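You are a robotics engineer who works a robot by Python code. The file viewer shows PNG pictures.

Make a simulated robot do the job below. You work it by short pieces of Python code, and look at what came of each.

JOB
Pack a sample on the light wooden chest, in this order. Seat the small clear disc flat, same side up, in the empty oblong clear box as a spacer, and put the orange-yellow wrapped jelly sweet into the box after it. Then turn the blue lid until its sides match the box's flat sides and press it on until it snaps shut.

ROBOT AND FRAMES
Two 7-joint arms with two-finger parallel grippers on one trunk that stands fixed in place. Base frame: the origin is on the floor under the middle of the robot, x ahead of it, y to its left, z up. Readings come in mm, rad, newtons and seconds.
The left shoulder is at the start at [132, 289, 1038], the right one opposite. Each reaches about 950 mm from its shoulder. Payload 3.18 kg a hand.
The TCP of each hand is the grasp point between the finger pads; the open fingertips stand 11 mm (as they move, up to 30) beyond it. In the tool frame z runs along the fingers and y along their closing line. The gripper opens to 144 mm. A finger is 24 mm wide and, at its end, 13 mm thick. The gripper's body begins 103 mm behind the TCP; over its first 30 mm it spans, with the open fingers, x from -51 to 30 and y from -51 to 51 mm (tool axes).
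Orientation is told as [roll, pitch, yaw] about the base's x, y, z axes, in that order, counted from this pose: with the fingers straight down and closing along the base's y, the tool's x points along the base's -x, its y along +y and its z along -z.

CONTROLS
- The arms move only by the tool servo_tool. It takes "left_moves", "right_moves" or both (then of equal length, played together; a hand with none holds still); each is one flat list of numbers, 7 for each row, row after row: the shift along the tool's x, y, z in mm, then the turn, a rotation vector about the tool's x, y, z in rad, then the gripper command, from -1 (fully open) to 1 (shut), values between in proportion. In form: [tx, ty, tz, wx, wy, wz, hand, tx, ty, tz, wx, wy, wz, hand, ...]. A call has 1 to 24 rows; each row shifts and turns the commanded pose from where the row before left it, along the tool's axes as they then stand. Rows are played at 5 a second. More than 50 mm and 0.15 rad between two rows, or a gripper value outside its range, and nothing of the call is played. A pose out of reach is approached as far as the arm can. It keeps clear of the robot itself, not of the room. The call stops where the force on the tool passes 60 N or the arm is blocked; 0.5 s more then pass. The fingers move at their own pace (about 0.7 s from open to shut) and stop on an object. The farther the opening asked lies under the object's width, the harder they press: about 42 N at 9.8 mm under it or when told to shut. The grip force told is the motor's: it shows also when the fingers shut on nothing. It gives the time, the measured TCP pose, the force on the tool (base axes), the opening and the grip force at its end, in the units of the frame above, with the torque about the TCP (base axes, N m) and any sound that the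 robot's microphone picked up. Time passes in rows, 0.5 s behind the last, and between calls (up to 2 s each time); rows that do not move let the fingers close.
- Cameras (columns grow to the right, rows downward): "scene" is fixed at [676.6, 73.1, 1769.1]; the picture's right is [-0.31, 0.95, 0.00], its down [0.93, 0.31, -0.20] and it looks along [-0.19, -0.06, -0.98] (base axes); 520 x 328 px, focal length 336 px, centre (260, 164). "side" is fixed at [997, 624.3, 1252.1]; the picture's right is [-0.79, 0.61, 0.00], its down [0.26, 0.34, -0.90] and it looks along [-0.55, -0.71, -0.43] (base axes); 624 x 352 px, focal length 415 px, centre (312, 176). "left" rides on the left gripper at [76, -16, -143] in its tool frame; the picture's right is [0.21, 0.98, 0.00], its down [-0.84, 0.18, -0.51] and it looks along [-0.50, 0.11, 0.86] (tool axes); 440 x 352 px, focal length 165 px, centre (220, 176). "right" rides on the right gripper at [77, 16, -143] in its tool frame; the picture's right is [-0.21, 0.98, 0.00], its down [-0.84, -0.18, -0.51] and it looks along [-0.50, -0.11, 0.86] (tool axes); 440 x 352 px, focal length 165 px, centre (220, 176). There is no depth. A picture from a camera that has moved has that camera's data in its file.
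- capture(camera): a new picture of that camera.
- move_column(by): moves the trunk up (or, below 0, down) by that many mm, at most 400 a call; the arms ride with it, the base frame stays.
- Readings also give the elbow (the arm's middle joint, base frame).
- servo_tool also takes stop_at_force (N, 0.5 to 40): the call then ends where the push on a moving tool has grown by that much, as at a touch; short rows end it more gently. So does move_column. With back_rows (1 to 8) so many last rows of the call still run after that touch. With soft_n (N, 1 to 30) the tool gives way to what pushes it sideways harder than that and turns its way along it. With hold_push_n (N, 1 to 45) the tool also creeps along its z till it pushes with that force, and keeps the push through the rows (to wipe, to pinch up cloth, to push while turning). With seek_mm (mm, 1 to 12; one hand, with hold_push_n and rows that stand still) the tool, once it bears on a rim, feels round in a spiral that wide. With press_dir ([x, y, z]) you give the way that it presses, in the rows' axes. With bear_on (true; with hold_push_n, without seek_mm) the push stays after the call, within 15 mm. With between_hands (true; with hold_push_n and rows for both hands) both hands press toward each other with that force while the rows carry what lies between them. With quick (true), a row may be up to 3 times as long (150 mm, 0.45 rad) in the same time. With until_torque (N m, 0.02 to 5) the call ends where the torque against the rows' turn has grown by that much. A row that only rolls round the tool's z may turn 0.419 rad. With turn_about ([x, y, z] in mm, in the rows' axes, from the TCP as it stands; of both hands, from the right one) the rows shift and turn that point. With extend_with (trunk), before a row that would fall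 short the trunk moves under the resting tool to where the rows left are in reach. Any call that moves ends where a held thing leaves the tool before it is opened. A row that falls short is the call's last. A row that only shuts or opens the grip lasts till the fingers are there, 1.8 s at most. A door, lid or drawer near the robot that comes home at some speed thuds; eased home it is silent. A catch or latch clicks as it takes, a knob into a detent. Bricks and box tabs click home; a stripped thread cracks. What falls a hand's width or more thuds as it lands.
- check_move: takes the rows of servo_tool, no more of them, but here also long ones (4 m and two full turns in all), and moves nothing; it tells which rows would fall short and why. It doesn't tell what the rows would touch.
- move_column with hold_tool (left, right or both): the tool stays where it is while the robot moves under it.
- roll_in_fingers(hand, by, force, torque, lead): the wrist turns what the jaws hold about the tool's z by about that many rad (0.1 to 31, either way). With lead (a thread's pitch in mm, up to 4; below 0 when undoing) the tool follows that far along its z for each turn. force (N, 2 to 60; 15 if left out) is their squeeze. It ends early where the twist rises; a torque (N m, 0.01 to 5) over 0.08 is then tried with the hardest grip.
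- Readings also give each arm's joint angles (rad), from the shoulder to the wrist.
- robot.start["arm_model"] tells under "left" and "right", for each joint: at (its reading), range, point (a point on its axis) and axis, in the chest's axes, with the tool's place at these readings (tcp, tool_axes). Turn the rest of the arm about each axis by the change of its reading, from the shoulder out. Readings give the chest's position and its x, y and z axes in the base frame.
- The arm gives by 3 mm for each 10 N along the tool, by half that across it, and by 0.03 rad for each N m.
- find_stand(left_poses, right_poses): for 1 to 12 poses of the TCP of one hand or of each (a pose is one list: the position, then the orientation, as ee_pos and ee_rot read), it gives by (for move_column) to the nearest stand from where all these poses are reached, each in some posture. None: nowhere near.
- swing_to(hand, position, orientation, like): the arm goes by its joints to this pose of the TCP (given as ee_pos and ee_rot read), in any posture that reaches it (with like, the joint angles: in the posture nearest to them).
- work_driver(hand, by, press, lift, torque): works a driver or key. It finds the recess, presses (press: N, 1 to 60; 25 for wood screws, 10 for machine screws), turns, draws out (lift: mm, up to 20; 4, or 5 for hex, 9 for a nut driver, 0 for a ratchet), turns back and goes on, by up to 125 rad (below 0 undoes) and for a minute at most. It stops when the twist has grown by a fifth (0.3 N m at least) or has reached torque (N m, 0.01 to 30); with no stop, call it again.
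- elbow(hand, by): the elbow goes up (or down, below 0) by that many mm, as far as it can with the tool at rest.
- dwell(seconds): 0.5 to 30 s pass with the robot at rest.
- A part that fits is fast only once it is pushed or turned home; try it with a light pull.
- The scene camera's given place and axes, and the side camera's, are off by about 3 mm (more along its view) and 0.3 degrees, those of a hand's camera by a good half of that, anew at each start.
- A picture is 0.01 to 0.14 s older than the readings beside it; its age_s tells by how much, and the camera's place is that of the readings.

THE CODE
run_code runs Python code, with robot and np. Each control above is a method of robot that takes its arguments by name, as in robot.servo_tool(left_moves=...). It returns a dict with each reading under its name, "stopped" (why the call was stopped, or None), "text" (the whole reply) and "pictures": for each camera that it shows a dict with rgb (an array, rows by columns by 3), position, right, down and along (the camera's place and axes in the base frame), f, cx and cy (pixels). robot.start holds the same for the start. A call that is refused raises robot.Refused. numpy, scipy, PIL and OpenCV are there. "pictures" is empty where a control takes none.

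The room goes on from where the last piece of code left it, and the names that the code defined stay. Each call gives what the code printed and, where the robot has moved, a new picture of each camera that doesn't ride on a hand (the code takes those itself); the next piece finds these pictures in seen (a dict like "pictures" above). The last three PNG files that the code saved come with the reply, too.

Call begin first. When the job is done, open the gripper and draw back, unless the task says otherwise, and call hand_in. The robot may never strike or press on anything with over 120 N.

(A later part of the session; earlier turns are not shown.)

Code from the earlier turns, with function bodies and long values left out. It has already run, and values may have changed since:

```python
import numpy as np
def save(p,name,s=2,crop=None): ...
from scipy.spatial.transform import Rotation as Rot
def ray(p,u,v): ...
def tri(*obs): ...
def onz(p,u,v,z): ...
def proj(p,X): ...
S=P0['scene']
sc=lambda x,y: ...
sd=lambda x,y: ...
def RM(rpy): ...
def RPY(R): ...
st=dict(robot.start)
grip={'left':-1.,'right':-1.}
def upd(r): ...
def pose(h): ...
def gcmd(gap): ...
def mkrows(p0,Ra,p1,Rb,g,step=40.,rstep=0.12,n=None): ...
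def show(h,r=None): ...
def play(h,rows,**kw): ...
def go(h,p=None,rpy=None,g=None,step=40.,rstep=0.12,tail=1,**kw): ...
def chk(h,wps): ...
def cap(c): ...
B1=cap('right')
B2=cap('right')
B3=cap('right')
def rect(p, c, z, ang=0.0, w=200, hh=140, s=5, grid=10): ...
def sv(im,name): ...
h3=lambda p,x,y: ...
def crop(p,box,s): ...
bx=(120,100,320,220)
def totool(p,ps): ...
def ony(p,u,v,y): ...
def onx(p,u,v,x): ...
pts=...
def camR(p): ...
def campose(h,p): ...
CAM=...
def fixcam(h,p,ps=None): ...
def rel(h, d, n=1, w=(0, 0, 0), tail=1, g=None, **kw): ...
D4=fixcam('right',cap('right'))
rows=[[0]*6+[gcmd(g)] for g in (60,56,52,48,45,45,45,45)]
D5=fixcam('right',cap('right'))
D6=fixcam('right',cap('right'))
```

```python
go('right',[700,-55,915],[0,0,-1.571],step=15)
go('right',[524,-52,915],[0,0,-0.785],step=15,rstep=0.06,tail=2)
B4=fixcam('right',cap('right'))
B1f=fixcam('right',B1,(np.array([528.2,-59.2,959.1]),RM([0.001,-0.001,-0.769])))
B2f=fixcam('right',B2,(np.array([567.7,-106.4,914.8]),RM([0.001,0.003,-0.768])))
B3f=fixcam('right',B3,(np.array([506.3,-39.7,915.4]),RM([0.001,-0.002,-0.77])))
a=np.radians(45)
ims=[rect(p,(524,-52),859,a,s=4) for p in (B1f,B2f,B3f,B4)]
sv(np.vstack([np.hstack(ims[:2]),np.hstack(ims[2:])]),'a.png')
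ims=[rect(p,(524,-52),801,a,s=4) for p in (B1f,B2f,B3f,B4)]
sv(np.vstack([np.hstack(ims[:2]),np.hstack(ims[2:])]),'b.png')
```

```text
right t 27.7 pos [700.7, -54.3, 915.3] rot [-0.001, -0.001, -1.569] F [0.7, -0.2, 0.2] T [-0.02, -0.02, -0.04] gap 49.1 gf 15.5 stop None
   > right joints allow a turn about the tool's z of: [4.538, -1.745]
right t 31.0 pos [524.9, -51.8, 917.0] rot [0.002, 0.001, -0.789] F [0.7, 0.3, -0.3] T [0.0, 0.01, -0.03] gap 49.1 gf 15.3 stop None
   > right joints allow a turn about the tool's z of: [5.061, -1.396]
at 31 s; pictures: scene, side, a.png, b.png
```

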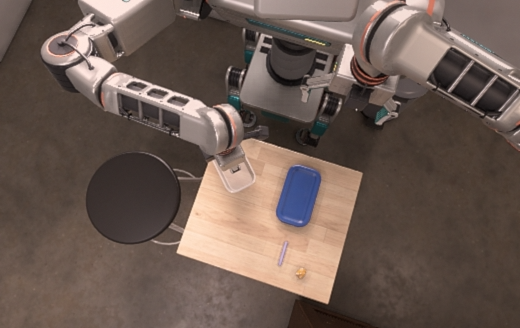

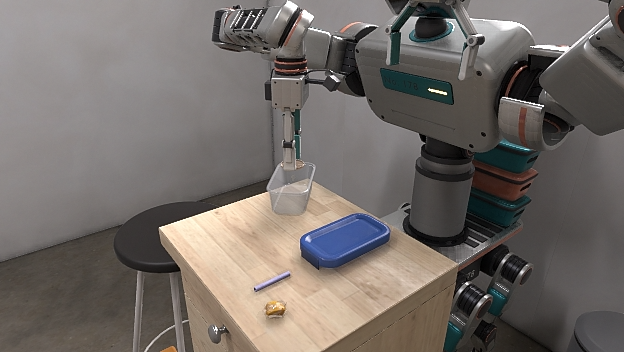

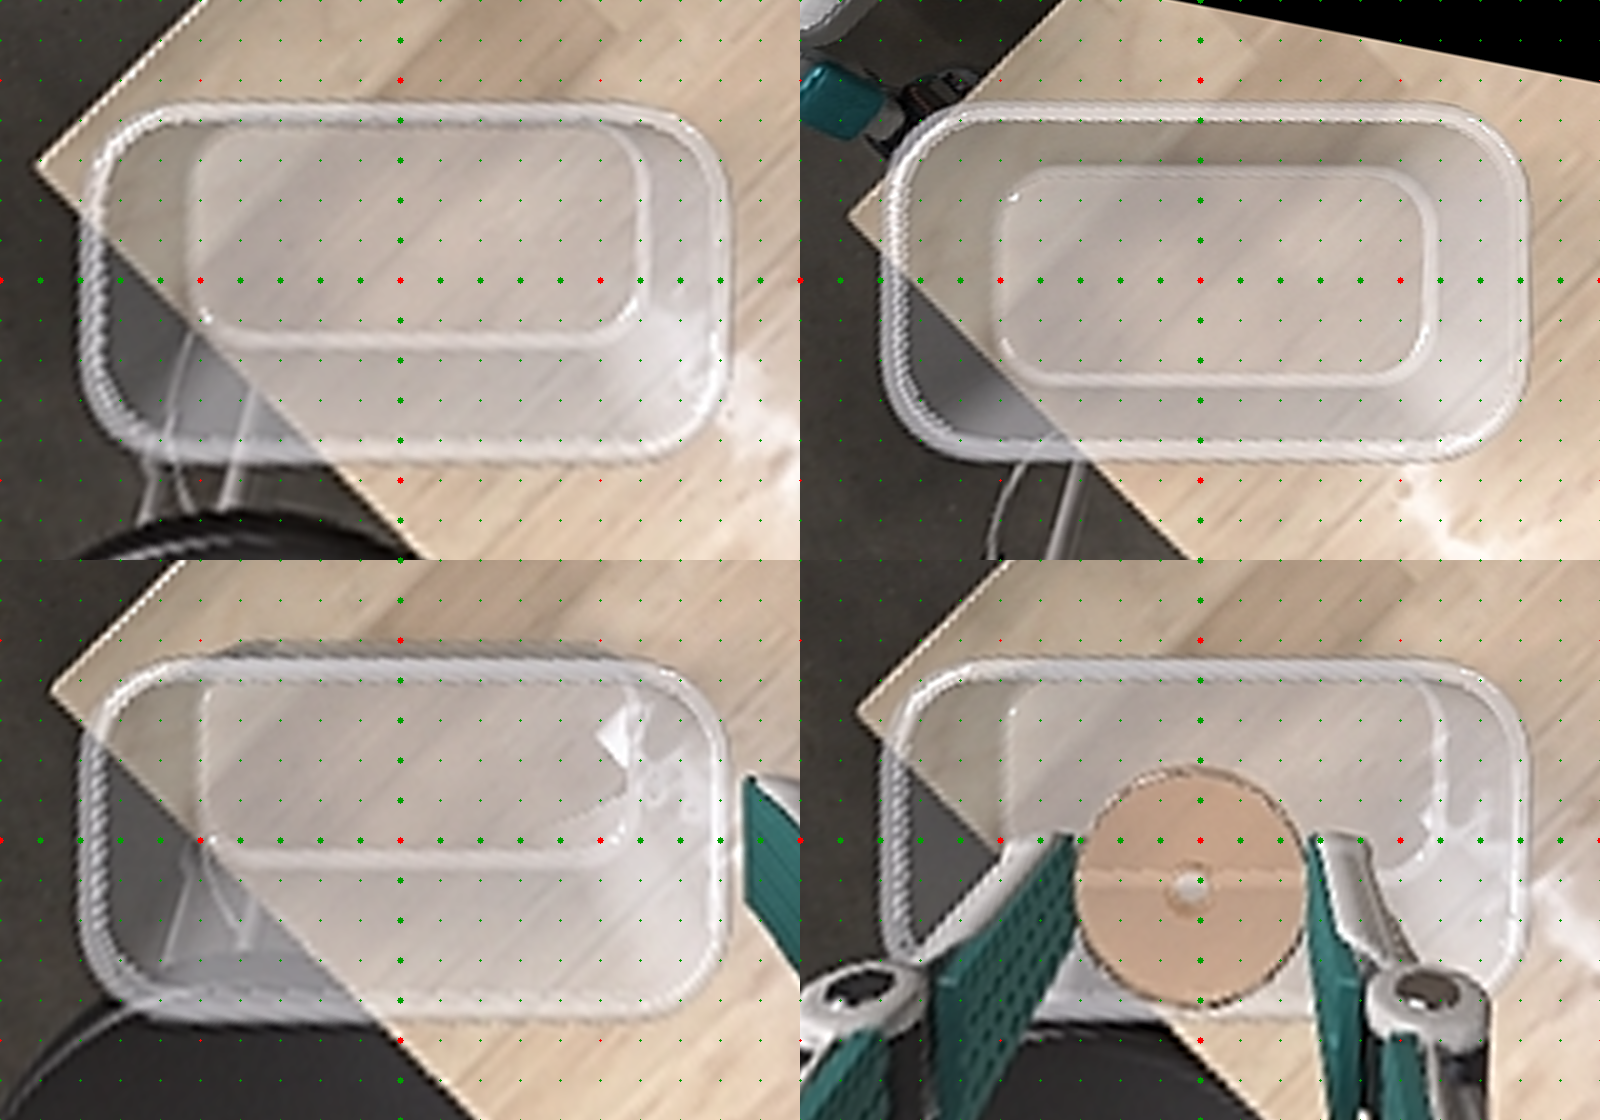

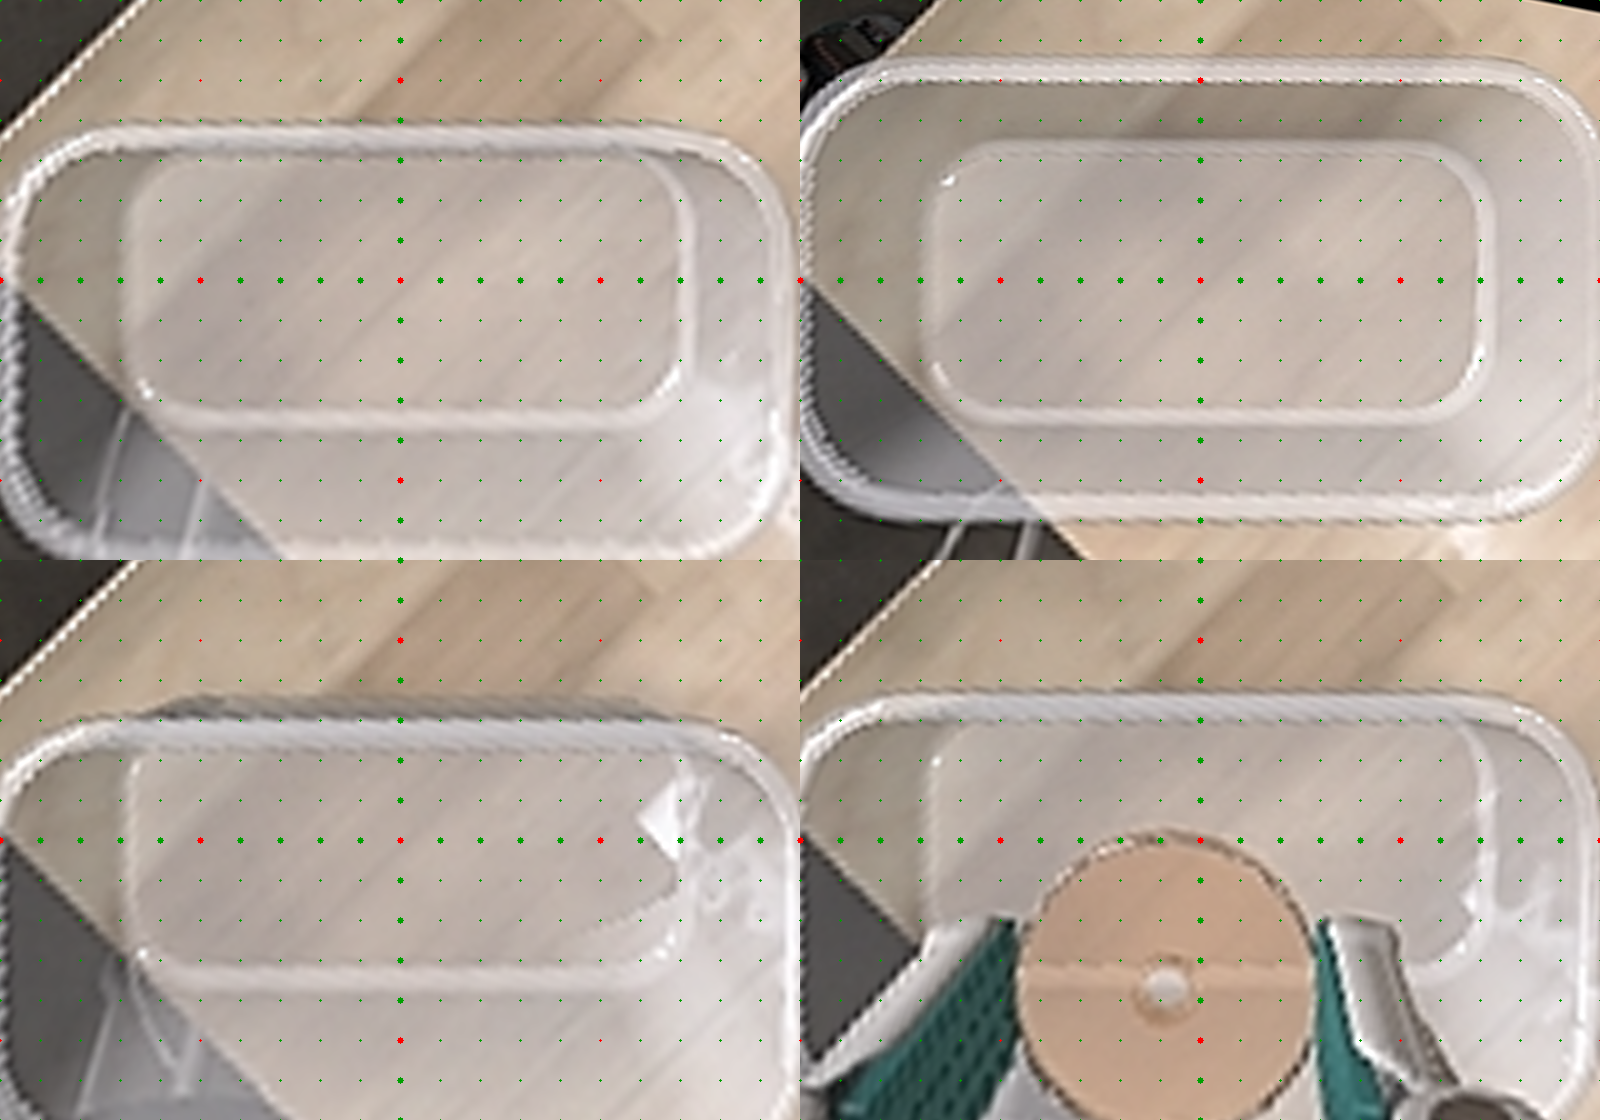

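```python
sv(np.vstack([crop(D6,(170,110,270,200),8),crop(B4,(170,110,270,200),8)]),'a.png')
sv(crop(cap('side'),(255,130,335,220),10),'b.png')
sv(crop(cap('left'),(60,80,220,200),6),'c.png')
```

```text
at 31 s; pictures: a.png, b.png, c.png
```

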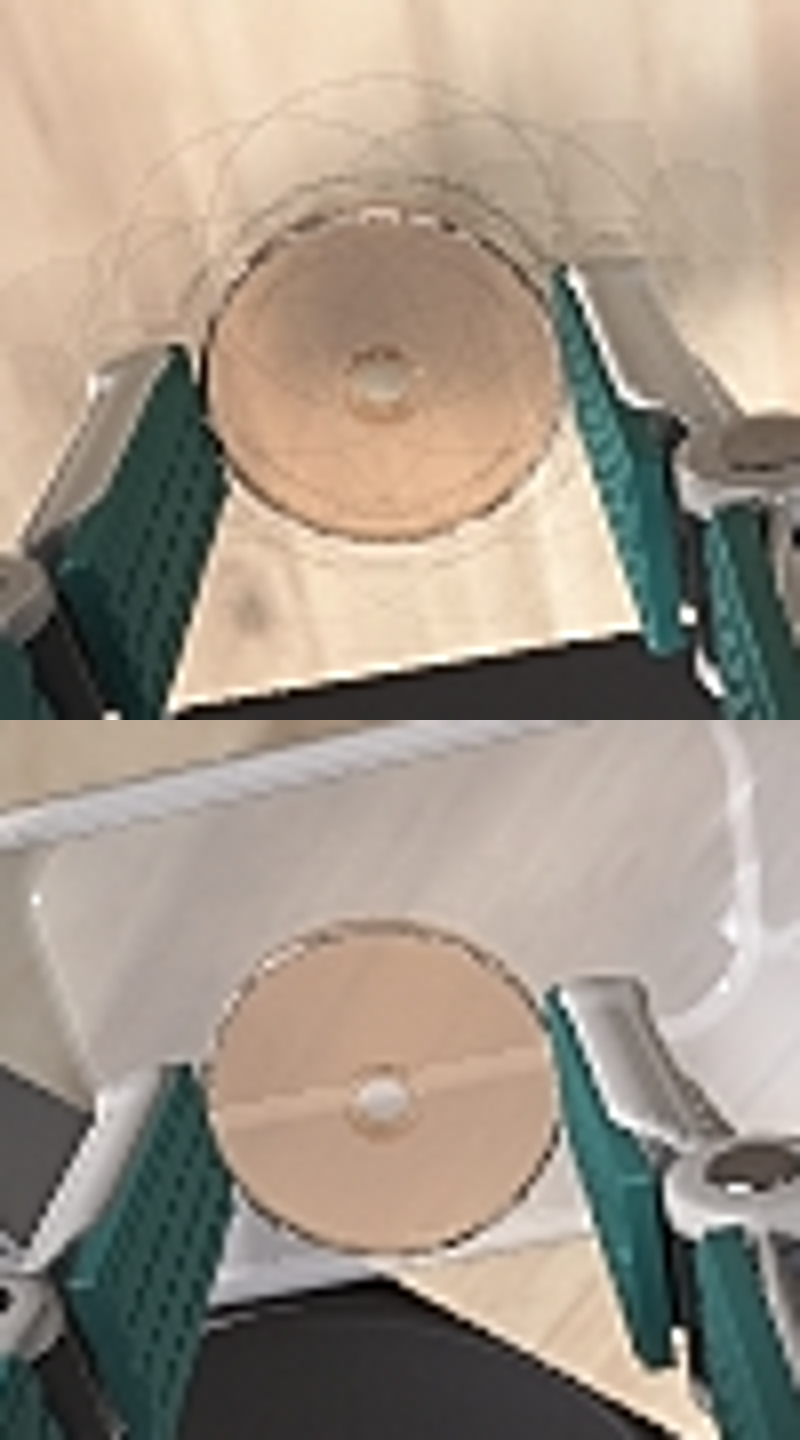

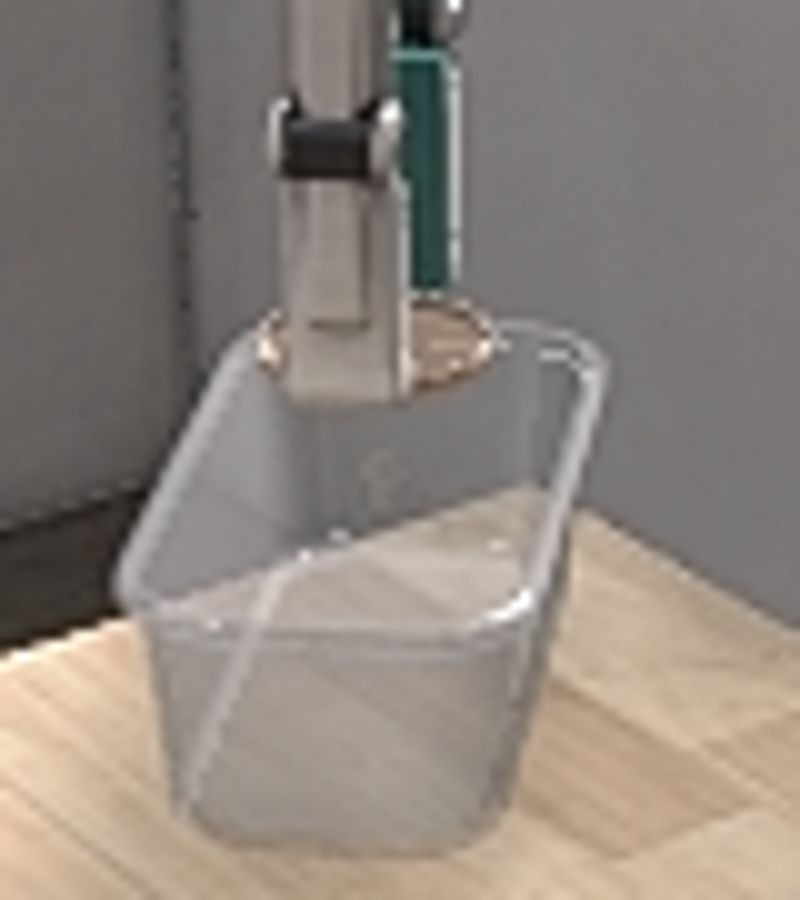

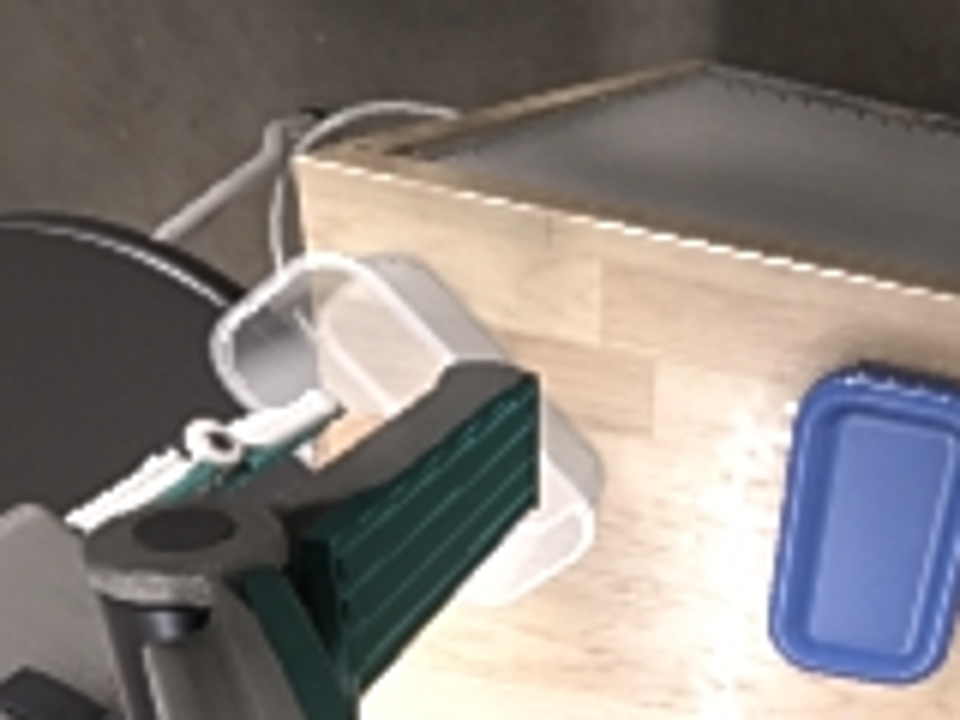

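```python
go('right',[525,-51.3,842],[0,0,-0.785],step=5,stop_at_force=4)
if not st['stopped']:
    rel('right',[0,0,-15],n=15,stop_at_force=2.5)
B5=fixcam('right',cap('right'))
sv(crop(B5,(120,70,320,220),6),'a.png')
sv(crop(cap('side'),(255,130,335,220),10),'b.png')
```

```text
right t 34.7 pos [524.2, -52.1, 838.2] rot [-0.001, 0.0, -0.783] F [0.5, 0.2, 0.0] T [-0.02, 0.02, 0.06] gap 49.1 gf 15.7 stop None
   > right joints allow a turn about the tool's z of: [4.887, -1.571]
right t 36.8 pos [525.7, -51.6, 834.8] rot [0.001, 0.0, -0.783] F [-0.4, 0.6, -0.3] T [-0.01, 0.04, 0.01] gap 49.5 gf 15.9 stop stopped in row 8 (right hand): the force on the tool changed by as much as was asked; the commanded pose now lies on the row's line, as far along as the tool got
   > right joints allow a turn about the tool's z of: [4.887, -1.571]
   > stopped in row 8 (right hand): the force on the tool changed by as much as was asked; the commanded pose now lies on the row's line, as far along as the tool got
at 37 s; pictures: scene, side, a.png, b.png
```

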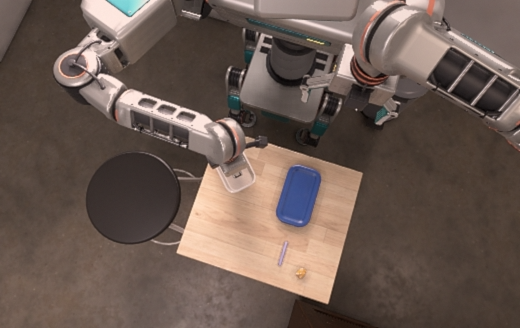

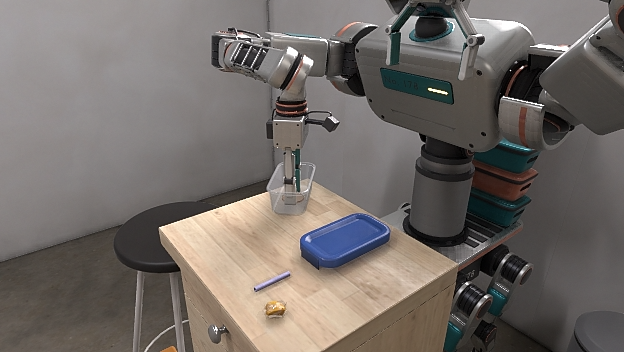

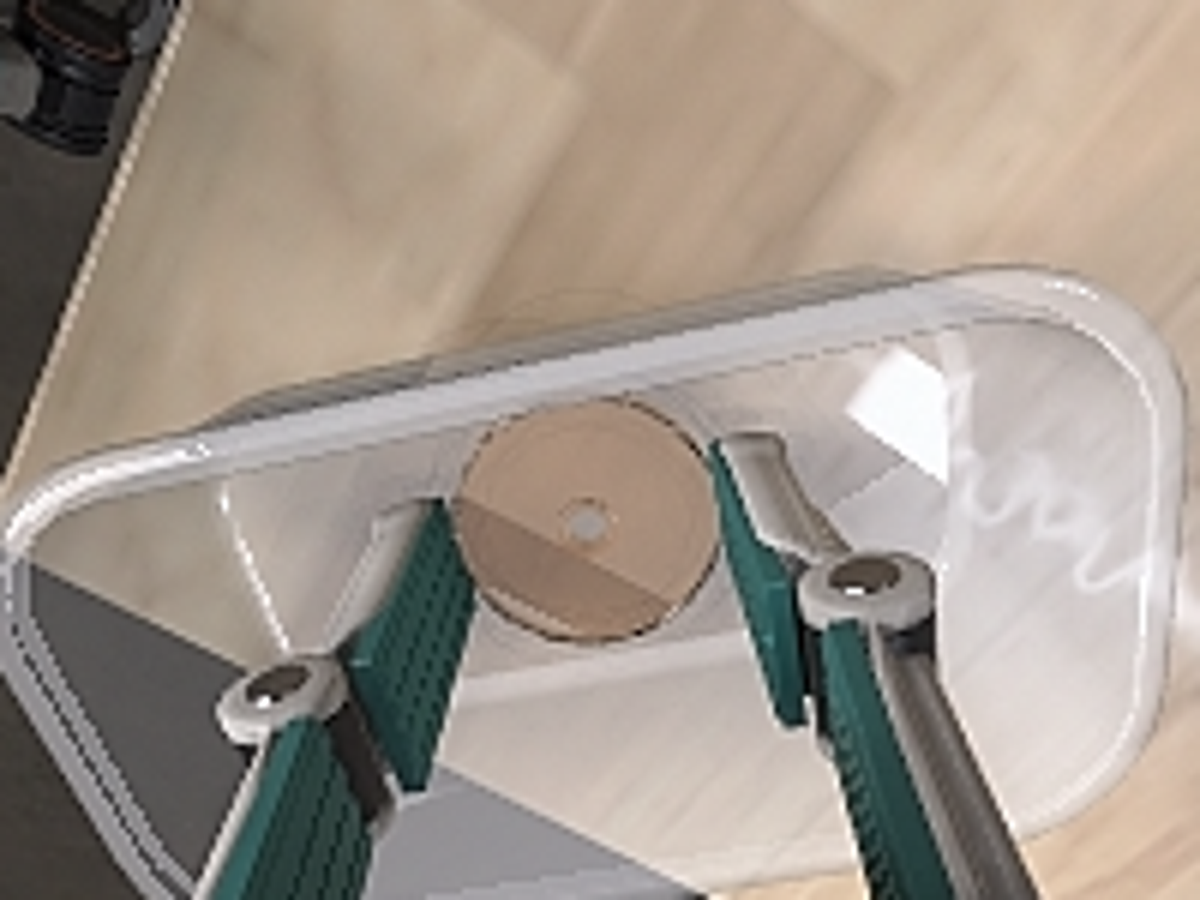

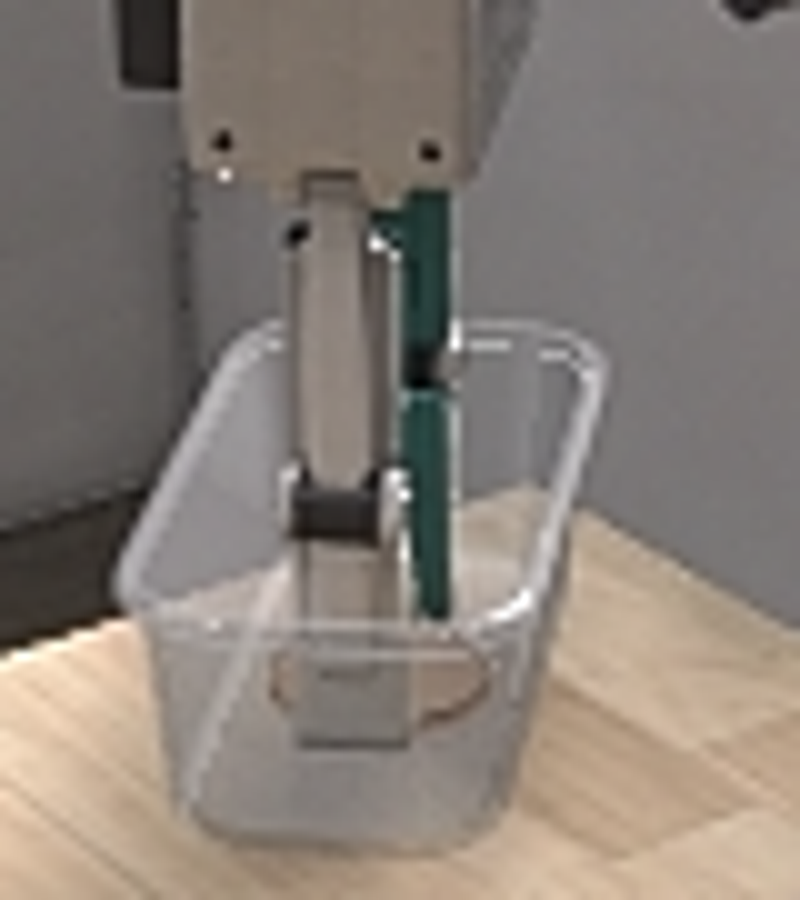

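```python
rel('right',[0,0,-5],n=8,stop_at_force=4)
r=upd(robot.dwell(seconds=1));show('right')
```

```text
right t 38.2 pos [525.6, -51.5, 834.8] rot [0.001, 0.0, -0.783] F [-0.8, 0.9, 0.4] T [0.0, 0.0, -0.03] gap 49.5 gf 15.8 stop stopped in row 5 (right hand): the force on the tool changed by as much as was asked; the commanded pose now lies on the row's line, as far along as the tool got
   > right joints allow a turn about the tool's z of: [4.887, -1.571]
   > stopped in row 5 (right hand): the force on the tool changed by as much as was asked; the commanded pose now lies on the row's line, as far along as the tool got
right t 39.2 pos [525.7, -51.5, 834.8] rot [0.001, 0.0, -0.783] F [0.6, -0.7, -0.2] T [-0.03, 0.0, 0.02] gap 49.5 gf 15.8 stop None
at 39 s; pictures: scene, side
```

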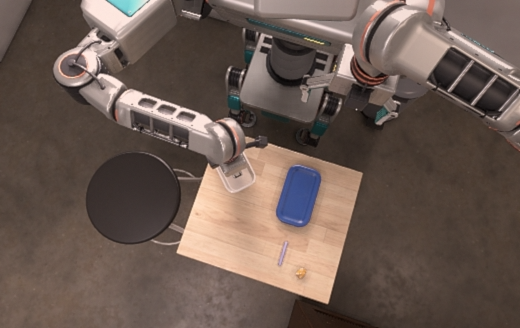

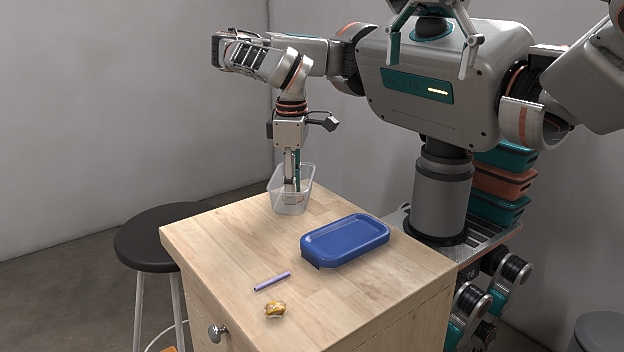

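```python
rel('right',[0,0,0.4],n=1)
grip['right']=gcmd(62)
play('right',[[0]*6+[gcmd(g)] for g in (50,54,58,62,62,62)])
rel('right',[0,0,10],n=3)
rel('right',[0,0,80],n=6)
go('right',[562,-88,925],[0,0,-0.785],step=20,tail=2)
B6=fixcam('right',cap('right'))
sv(np.hstack([rect(B6,(525,-51),z,a,s=4) for z in (806,859)]),'a.png')
sv(crop(cap('side'),(255,130,335,220),10),'b.png')
```

```text
right t 39.8 pos [525.5, -53.3, 836.3] rot [0.001, 0.0, -0.783] F [-0.1, 0.0, -0.6] T [0.0, 0.02, 0.0] gap 49.5 gf 16.0 stop None
   > right joints allow a turn about the tool's z of: [4.887, -1.571]
right t 41.5 pos [525.5, -53.4, 836.5] rot [0.001, 0.0, -0.783] F [0.5, -0.1, -0.1] T [0.01, 0.01, -0.01] gap 62.4 gf 0.4 stop None
   > right joints allow a turn about the tool's z of: [4.887, -1.571]
right t 42.5 pos [524.8, -52.2, 845.2] rot [0.001, 0.0, -0.783] F [0.2, -1.1, 0.2] T [0.01, 0.04, 0.01] gap 62.4 gf 0.5 stop None
   > right joints allow a turn about the tool's z of: [4.887, -1.571]
right t 44.1 pos [525.1, -51.6, 925.4] rot [0.001, 0.0, -0.783] F [0.5, 0.7, 0.0] T [-0.02, 0.0, 0.01] gap 62.1 gf 0.1 stop None
   > right joints allow a turn about the tool's z of: [5.061, -1.396]
right t 45.2 pos [562.9, -88.0, 924.3] rot [0.001, 0.002, -0.783] F [0.6, -0.7, -0.1] T [0.01, 0.02, -0.02] gap 62.1 gf 0.2 stop None
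   > right joints allow a turn about the tool's z of: [5.236, -1.396]
at 45 s; pictures: scene, side, a.png, b.png
```

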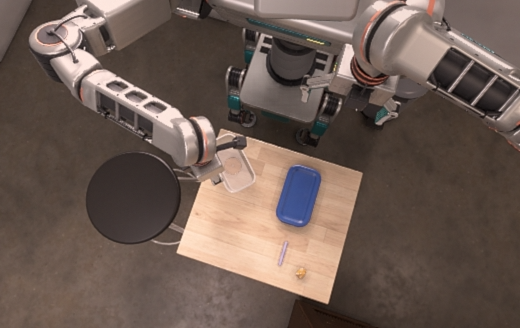

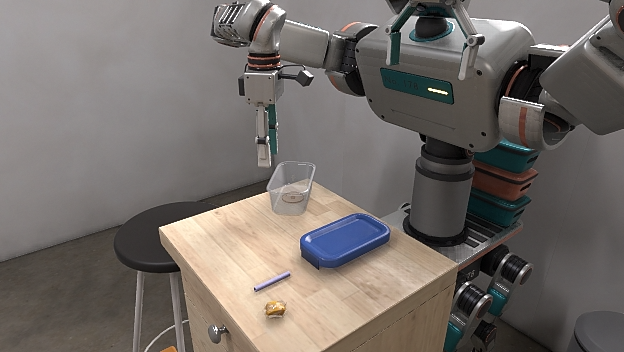

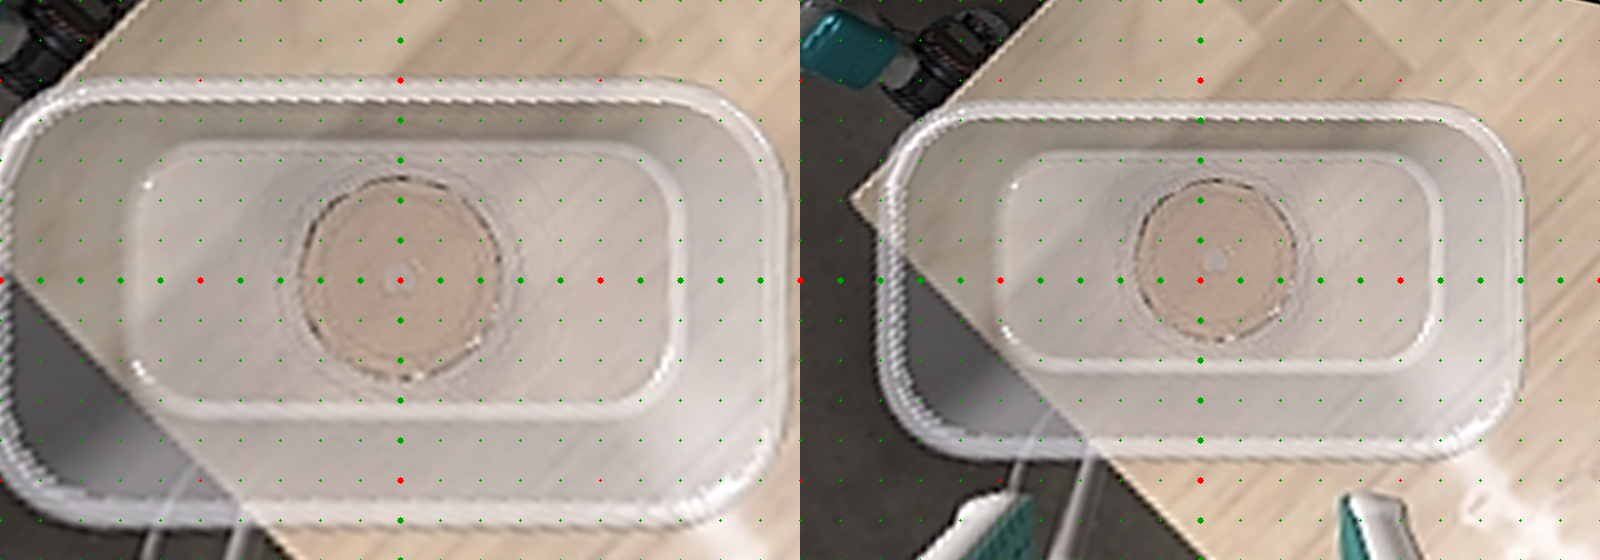

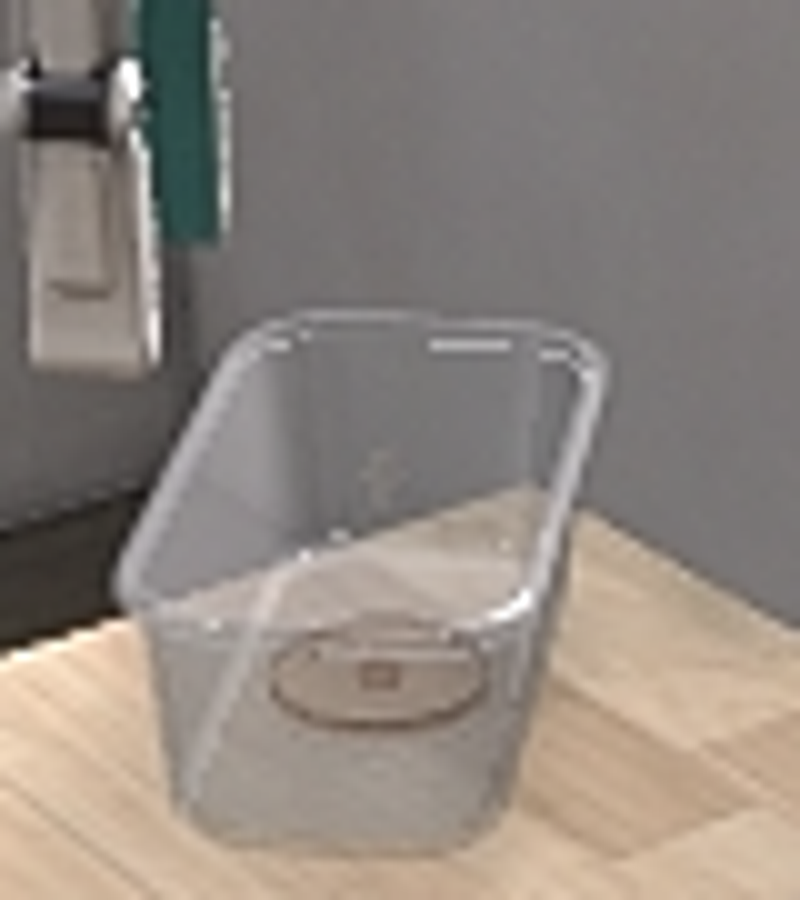

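```python
go('right',[540,-120,1000],[0,0,-0.785],step=30)
go('right',[430,-330,1030],[0,0,-0.785],step=40)
def selfcam(h):
    p=cap(h);return p,pose(h)
go('left',[520,150,1000],[0,0,0.0],step=40)
go('left',[580,150,930],[0,0,0.0],step=30,tail=2)
L1=selfcam('left');save(L1[0],'a.png',3)
go('left',[750,215,930],[0,0,0.8],step=30,tail=1)
go('left',[750,215,880],[0,0,0.8],step=20,tail=2)
L2=selfcam('left');save(L2[0],'b.png',3)
chk('left',[([749,215,880],[0,0,1.6]),([749,215,830],[0,0,1.6]),([749,215,930],[0,0,1.6]),([525,-51,930],[0,0,2.356]),([525,-51,840],[0,0,2.356])])
```

```text
right t 46.2 pos [539.7, -120.0, 1000.4] rot [0.007, 0.001, -0.792] F [-0.4, -0.3, 0.0] T [0.0, -0.05, 0.02] gap 62.1 gf 0.0 stop None
   > right joints allow a turn about the tool's z of: [5.061, -1.222]
right t 47.9 pos [427.9, -331.6, 1029.9] rot [-0.002, -0.003, -0.784] F [0.0, -0.5, -0.4] T [-0.01, -0.01, 0.0] gap 62.1 gf 0.1 stop None
   > right joints allow a turn about the tool's z of: [5.411, -0.873]
left t 49.5 pos [519.0, 150.6, 1004.3] rot [0.0, 0.002, -0.001] F [-0.2, -0.9, -0.4] T [0.0, -0.05, 0.03] gap 144.0 gf 0.1 stop None
   > left joints allow a turn about the tool's z of: [0.349, -5.934]
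left t 50.9 pos [582.1, 149.7, 927.3] rot [0.003, -0.002, -0.002] F [-0.6, 0.7, -0.2] T [0.02, 0.0, -0.01] gap 144.0 gf 0.0 stop None
   > left joints allow a turn about the tool's z of: [0.349, -6.109]
left t 52.8 pos [748.6, 215.9, 931.2] rot [0.0, 0.002, 0.807] F [-0.9, 0.0, 0.6] T [0.0, 0.0, -0.05] gap 144.0 gf 0.1 stop None
   > left joints allow a turn about the tool's z of: [0.524, -5.76]
left t 53.9 pos [748.7, 213.6, 878.7] rot [-0.002, -0.003, 0.797] F [-0.4, -0.3, -0.3] T [-0.03, 0.03, -0.01] gap 144.0 gf 0.1 stop None
   > left joints allow a turn about the tool's z of: [0.698, -5.585]
every row is in reach
at 54 s; pictures: scene, side, a.png, b.png
```

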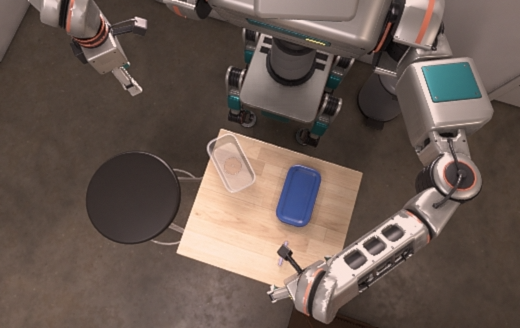

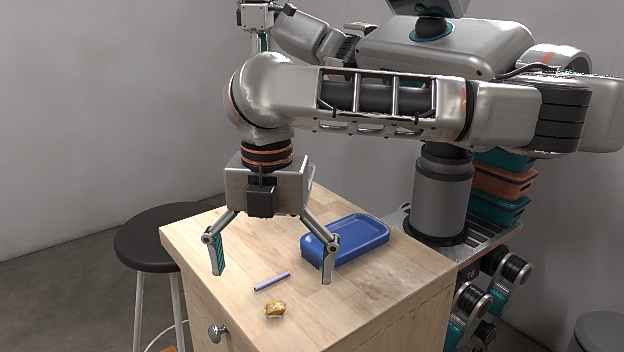

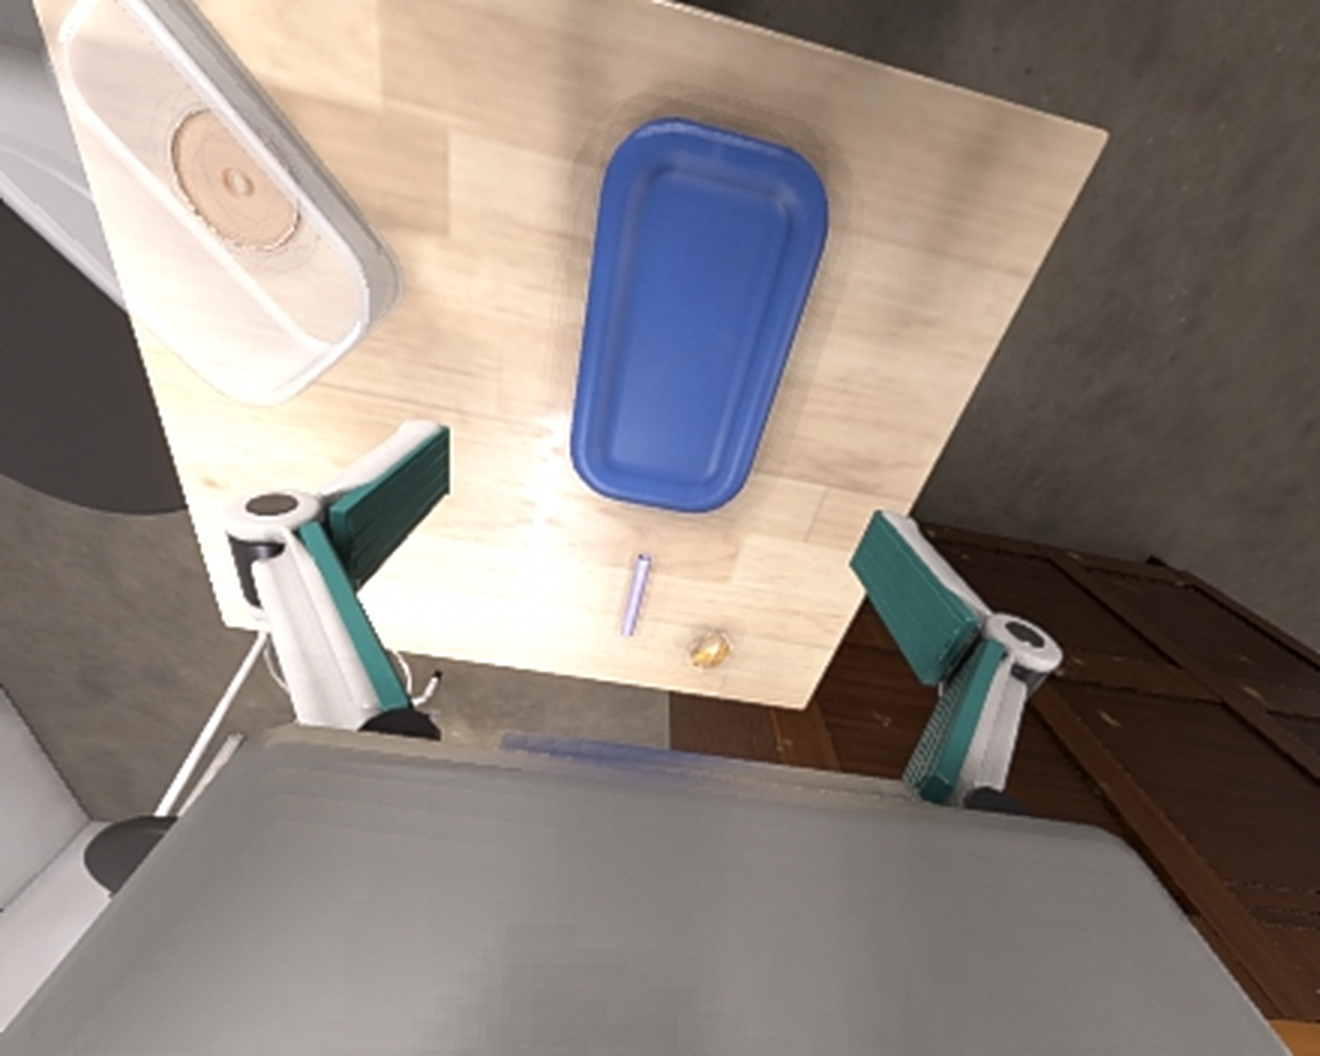

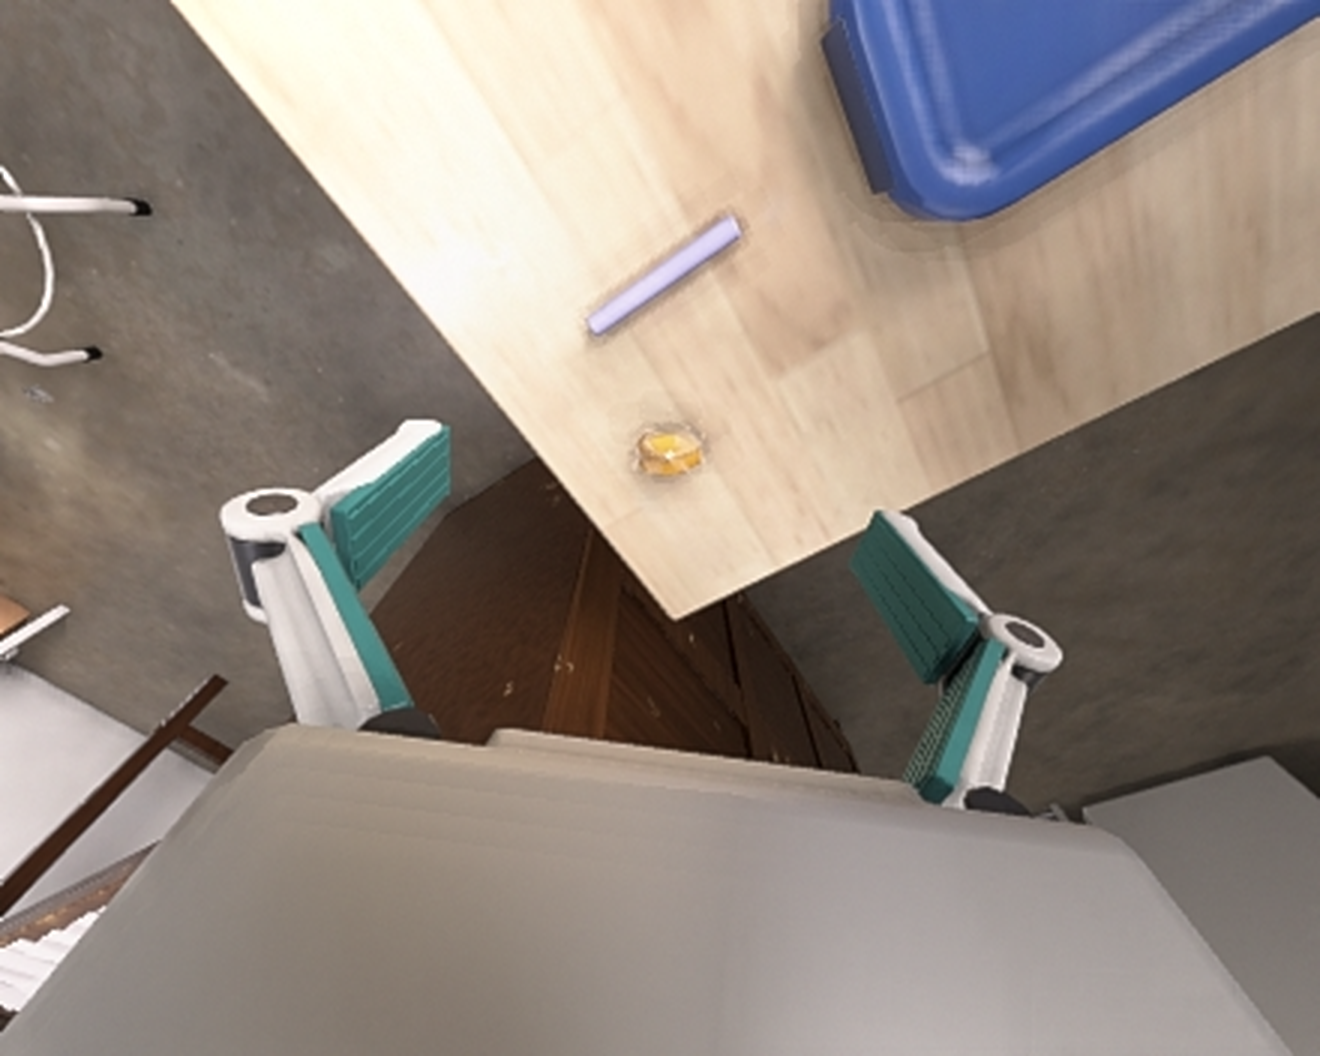

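```python
go('left',g=gcmd(55),tail=4)
L3=selfcam('left')
bx=(120,100,320,220)
sv(np.vstack([crop(L2[0],bx,7),crop(L3[0],bx,7)]),'a.png')
for L in (L1,L2,L3):
    c=totool(*L);print({k:np.round(v,4).tolist() for k,v in c.items() if k in('position','right','down','along')})
```

```text
left t 55.9 pos [748.5, 214.3, 878.2] rot [-0.002, -0.001, 0.797] F [-0.6, -0.4, -0.9] T [-0.01, 0.02, 0.03] gap 54.7 gf 0.4 stop None
   > left joints allow a turn about the tool's z of: [0.698, -5.585]
{'position': [76.1781, -16.1192, -144.6017], 'right': [0.2116, 0.9774, 0.0004], 'down': [-0.8418, 0.1825, -0.508], 'along': [-0.4966, 0.1072, 0.8613]}
{'position': [73.725, -16.6834, -144.5887], 'right': [0.2078, 0.9782, -0.0005], 'down': [-0.8435, 0.1789, -0.5065], 'along': [-0.4954, 0.1056, 0.8622]}
{'position': [75.2975, -17.5152, -143.6406], 'right': [0.2082, 0.9781, 0.0011], 'down': [-0.8423, 0.18, -0.508], 'along': [-0.4971, 0.1048, 0.8614]}
at 56 s; pictures: scene, side, a.png
```

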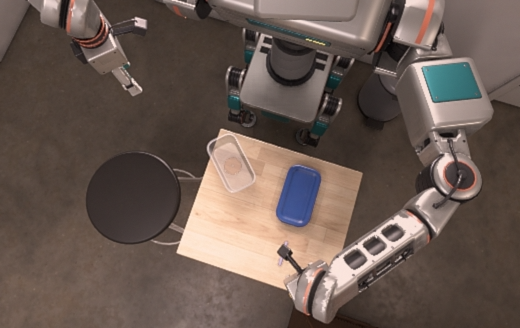

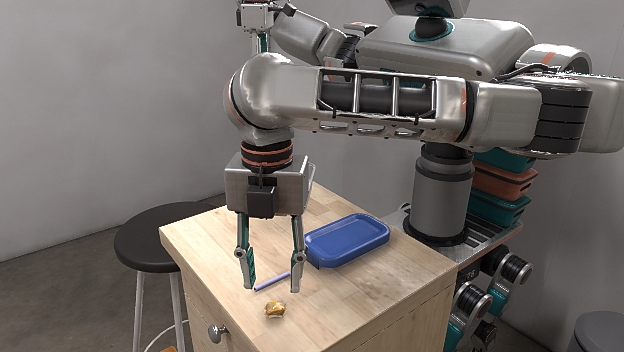

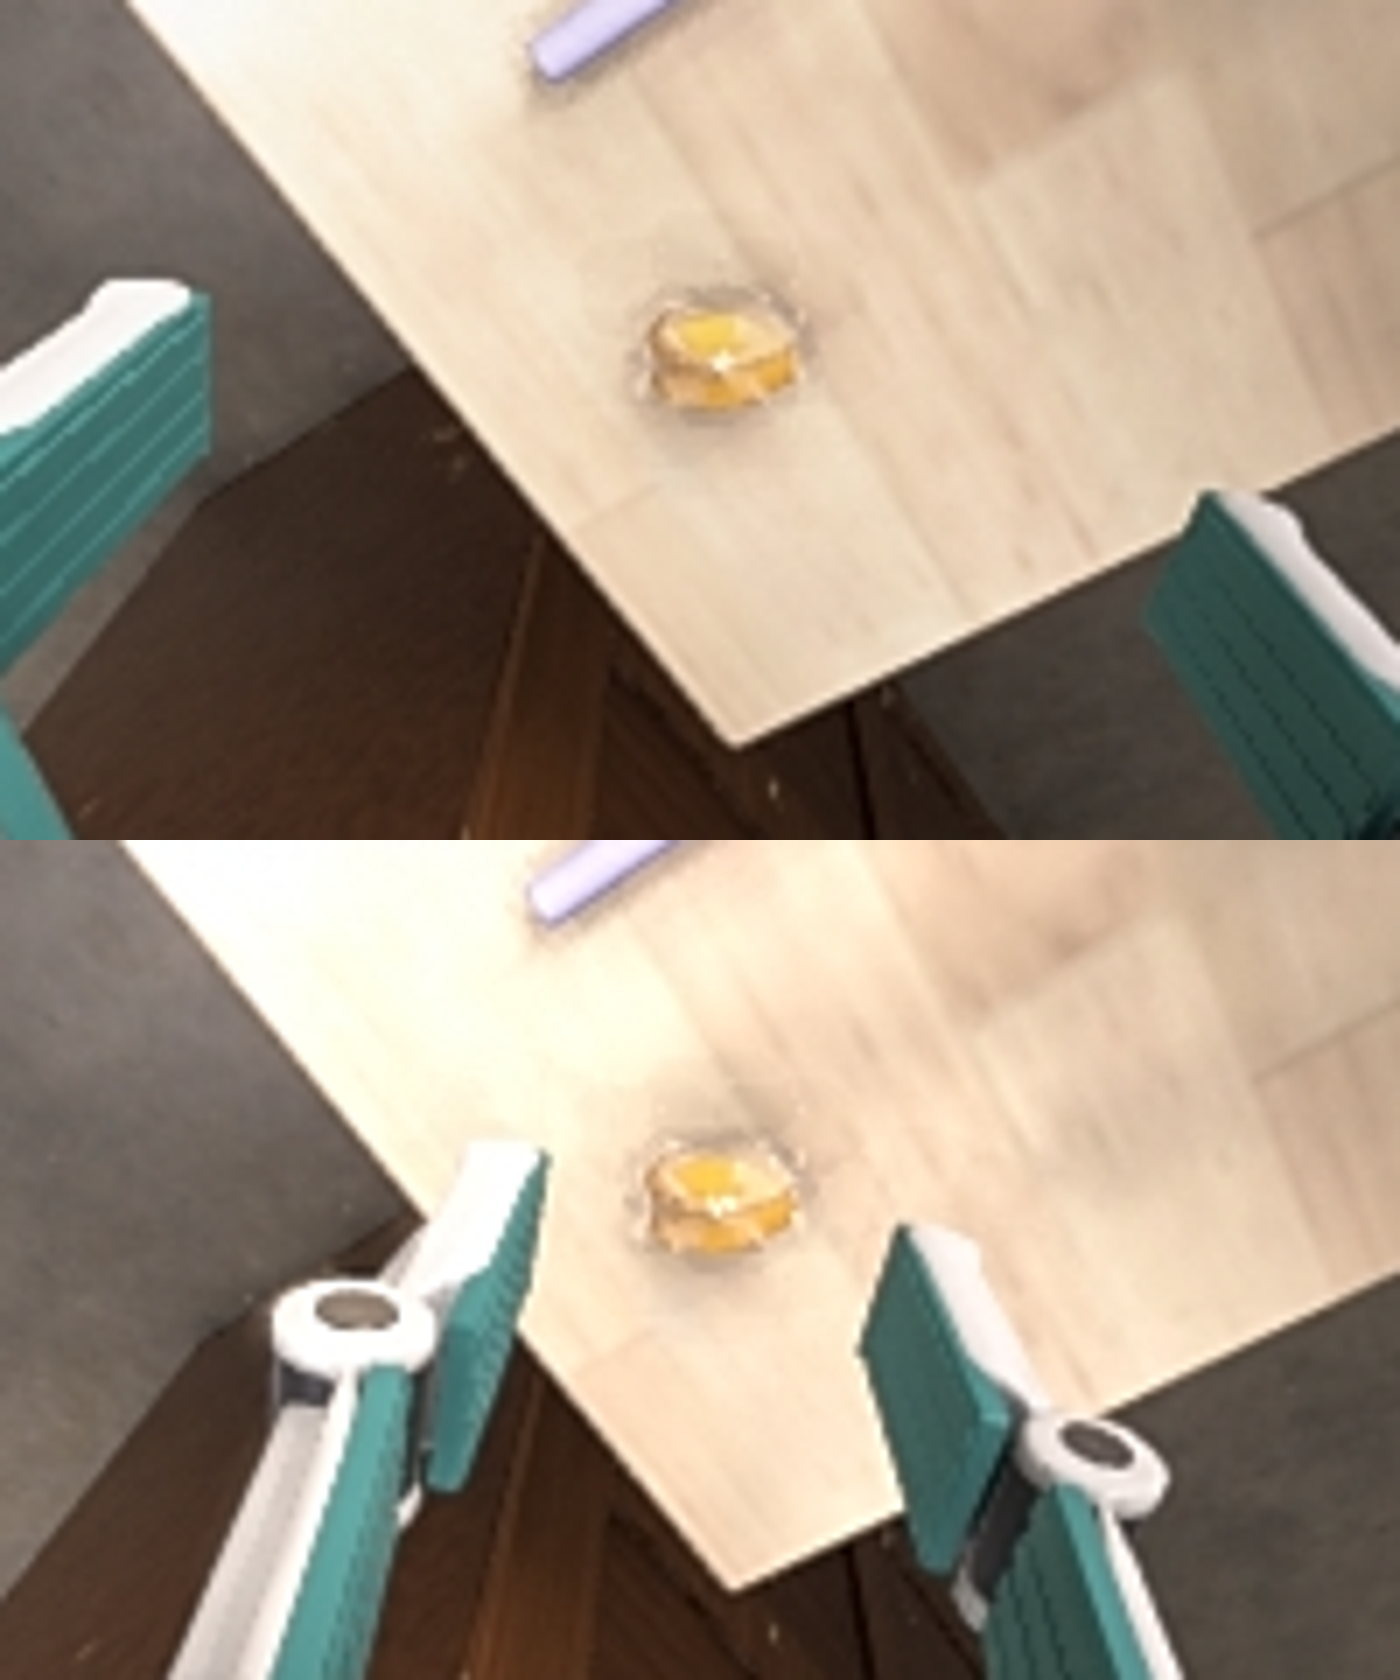

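```python
Rl=np.mean([camR(totool(*L)) for L in (L1,L2,L3)],0);u_,_,vt=np.linalg.svd(Rl);Rl=u_@vt
CL=dict(position=np.array([76,-16,-143.]),right=Rl[:,0],down=Rl[:,1],along=Rl[:,2],f=164.6,cx=220.,cy=176.)
for g,z,pp in ((144,11,[(209,297),(210,452),(1204,493),(1143,620)]),(54.7,30,[(551,1157-840),(538,1270-840),(899,1225-840),(859,1352-840)])):
    print(g,[onz(CL,120+x/7,100+y/7,z) for x,y in pp])
# same for the right camera
for g,z,pp in ((143.6,11,pts[143.6]),(64.2,30,pts[64.2])):
    print('R',g,[onz(CAM['right'],120+x/4,100+y/4,z) for x,y in pp])
```

```text
144 [array([  9.98, -71.48,  11.  ]), array([-14.48, -71.39,  11.  ]), array([10.07, 76.42, 11.  ]), array([-13.86,  76.74,  11.  ])]
54.7 [array([  9.75, -25.82,  30.  ]), array([-10.1 , -25.08,  30.  ]), array([10.13, 31.01, 30.  ]), array([-14.  ,  31.24,  30.  ])]
R 143.6 [array([ 11.56, -73.98,  11.  ]), array([-11.76, -73.45,  11.  ]), array([11.83, 73.37, 11.  ]), array([-11.55,  73.16,  11.  ])]
R 64.2 [array([ 11.9 , -33.29,  30.  ]), array([ -9.74, -32.12,  30.  ]), array([11.59, 33.24, 30.  ]), array([-7.6 , 31.87, 30.  ])]
at 56 s; pictures: none, as the robot has not moved
```

```python
CL['position']=np.array([78,-18.6,-143.]);CAM['left']=CL
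F=lambda h,L:fixcam(h,L[0],L[1])
L1f,L2f,L3f=F('left',L1),F('left',L2),F('left',L3)
print(tri((L3f,120+722/7,100+(1200-840)/7),(L1f,710/3,650/3)))
sv(np.hstack([rect(p,(749,215),808,0,80,80,s=6) for p in (L3f,L1f,S)]),'a.png')
sv(np.vstack([np.hstack([rect(p,(549,148),z,0,220,140,s=4) for z in (815,825)]) for p in (L1f,S,L2f)]),'b.png')
```

```text
(array([750.18, 221.02, 806.19]), [0.2, 0.2])
at 56 s; pictures: a.png, b.png
```

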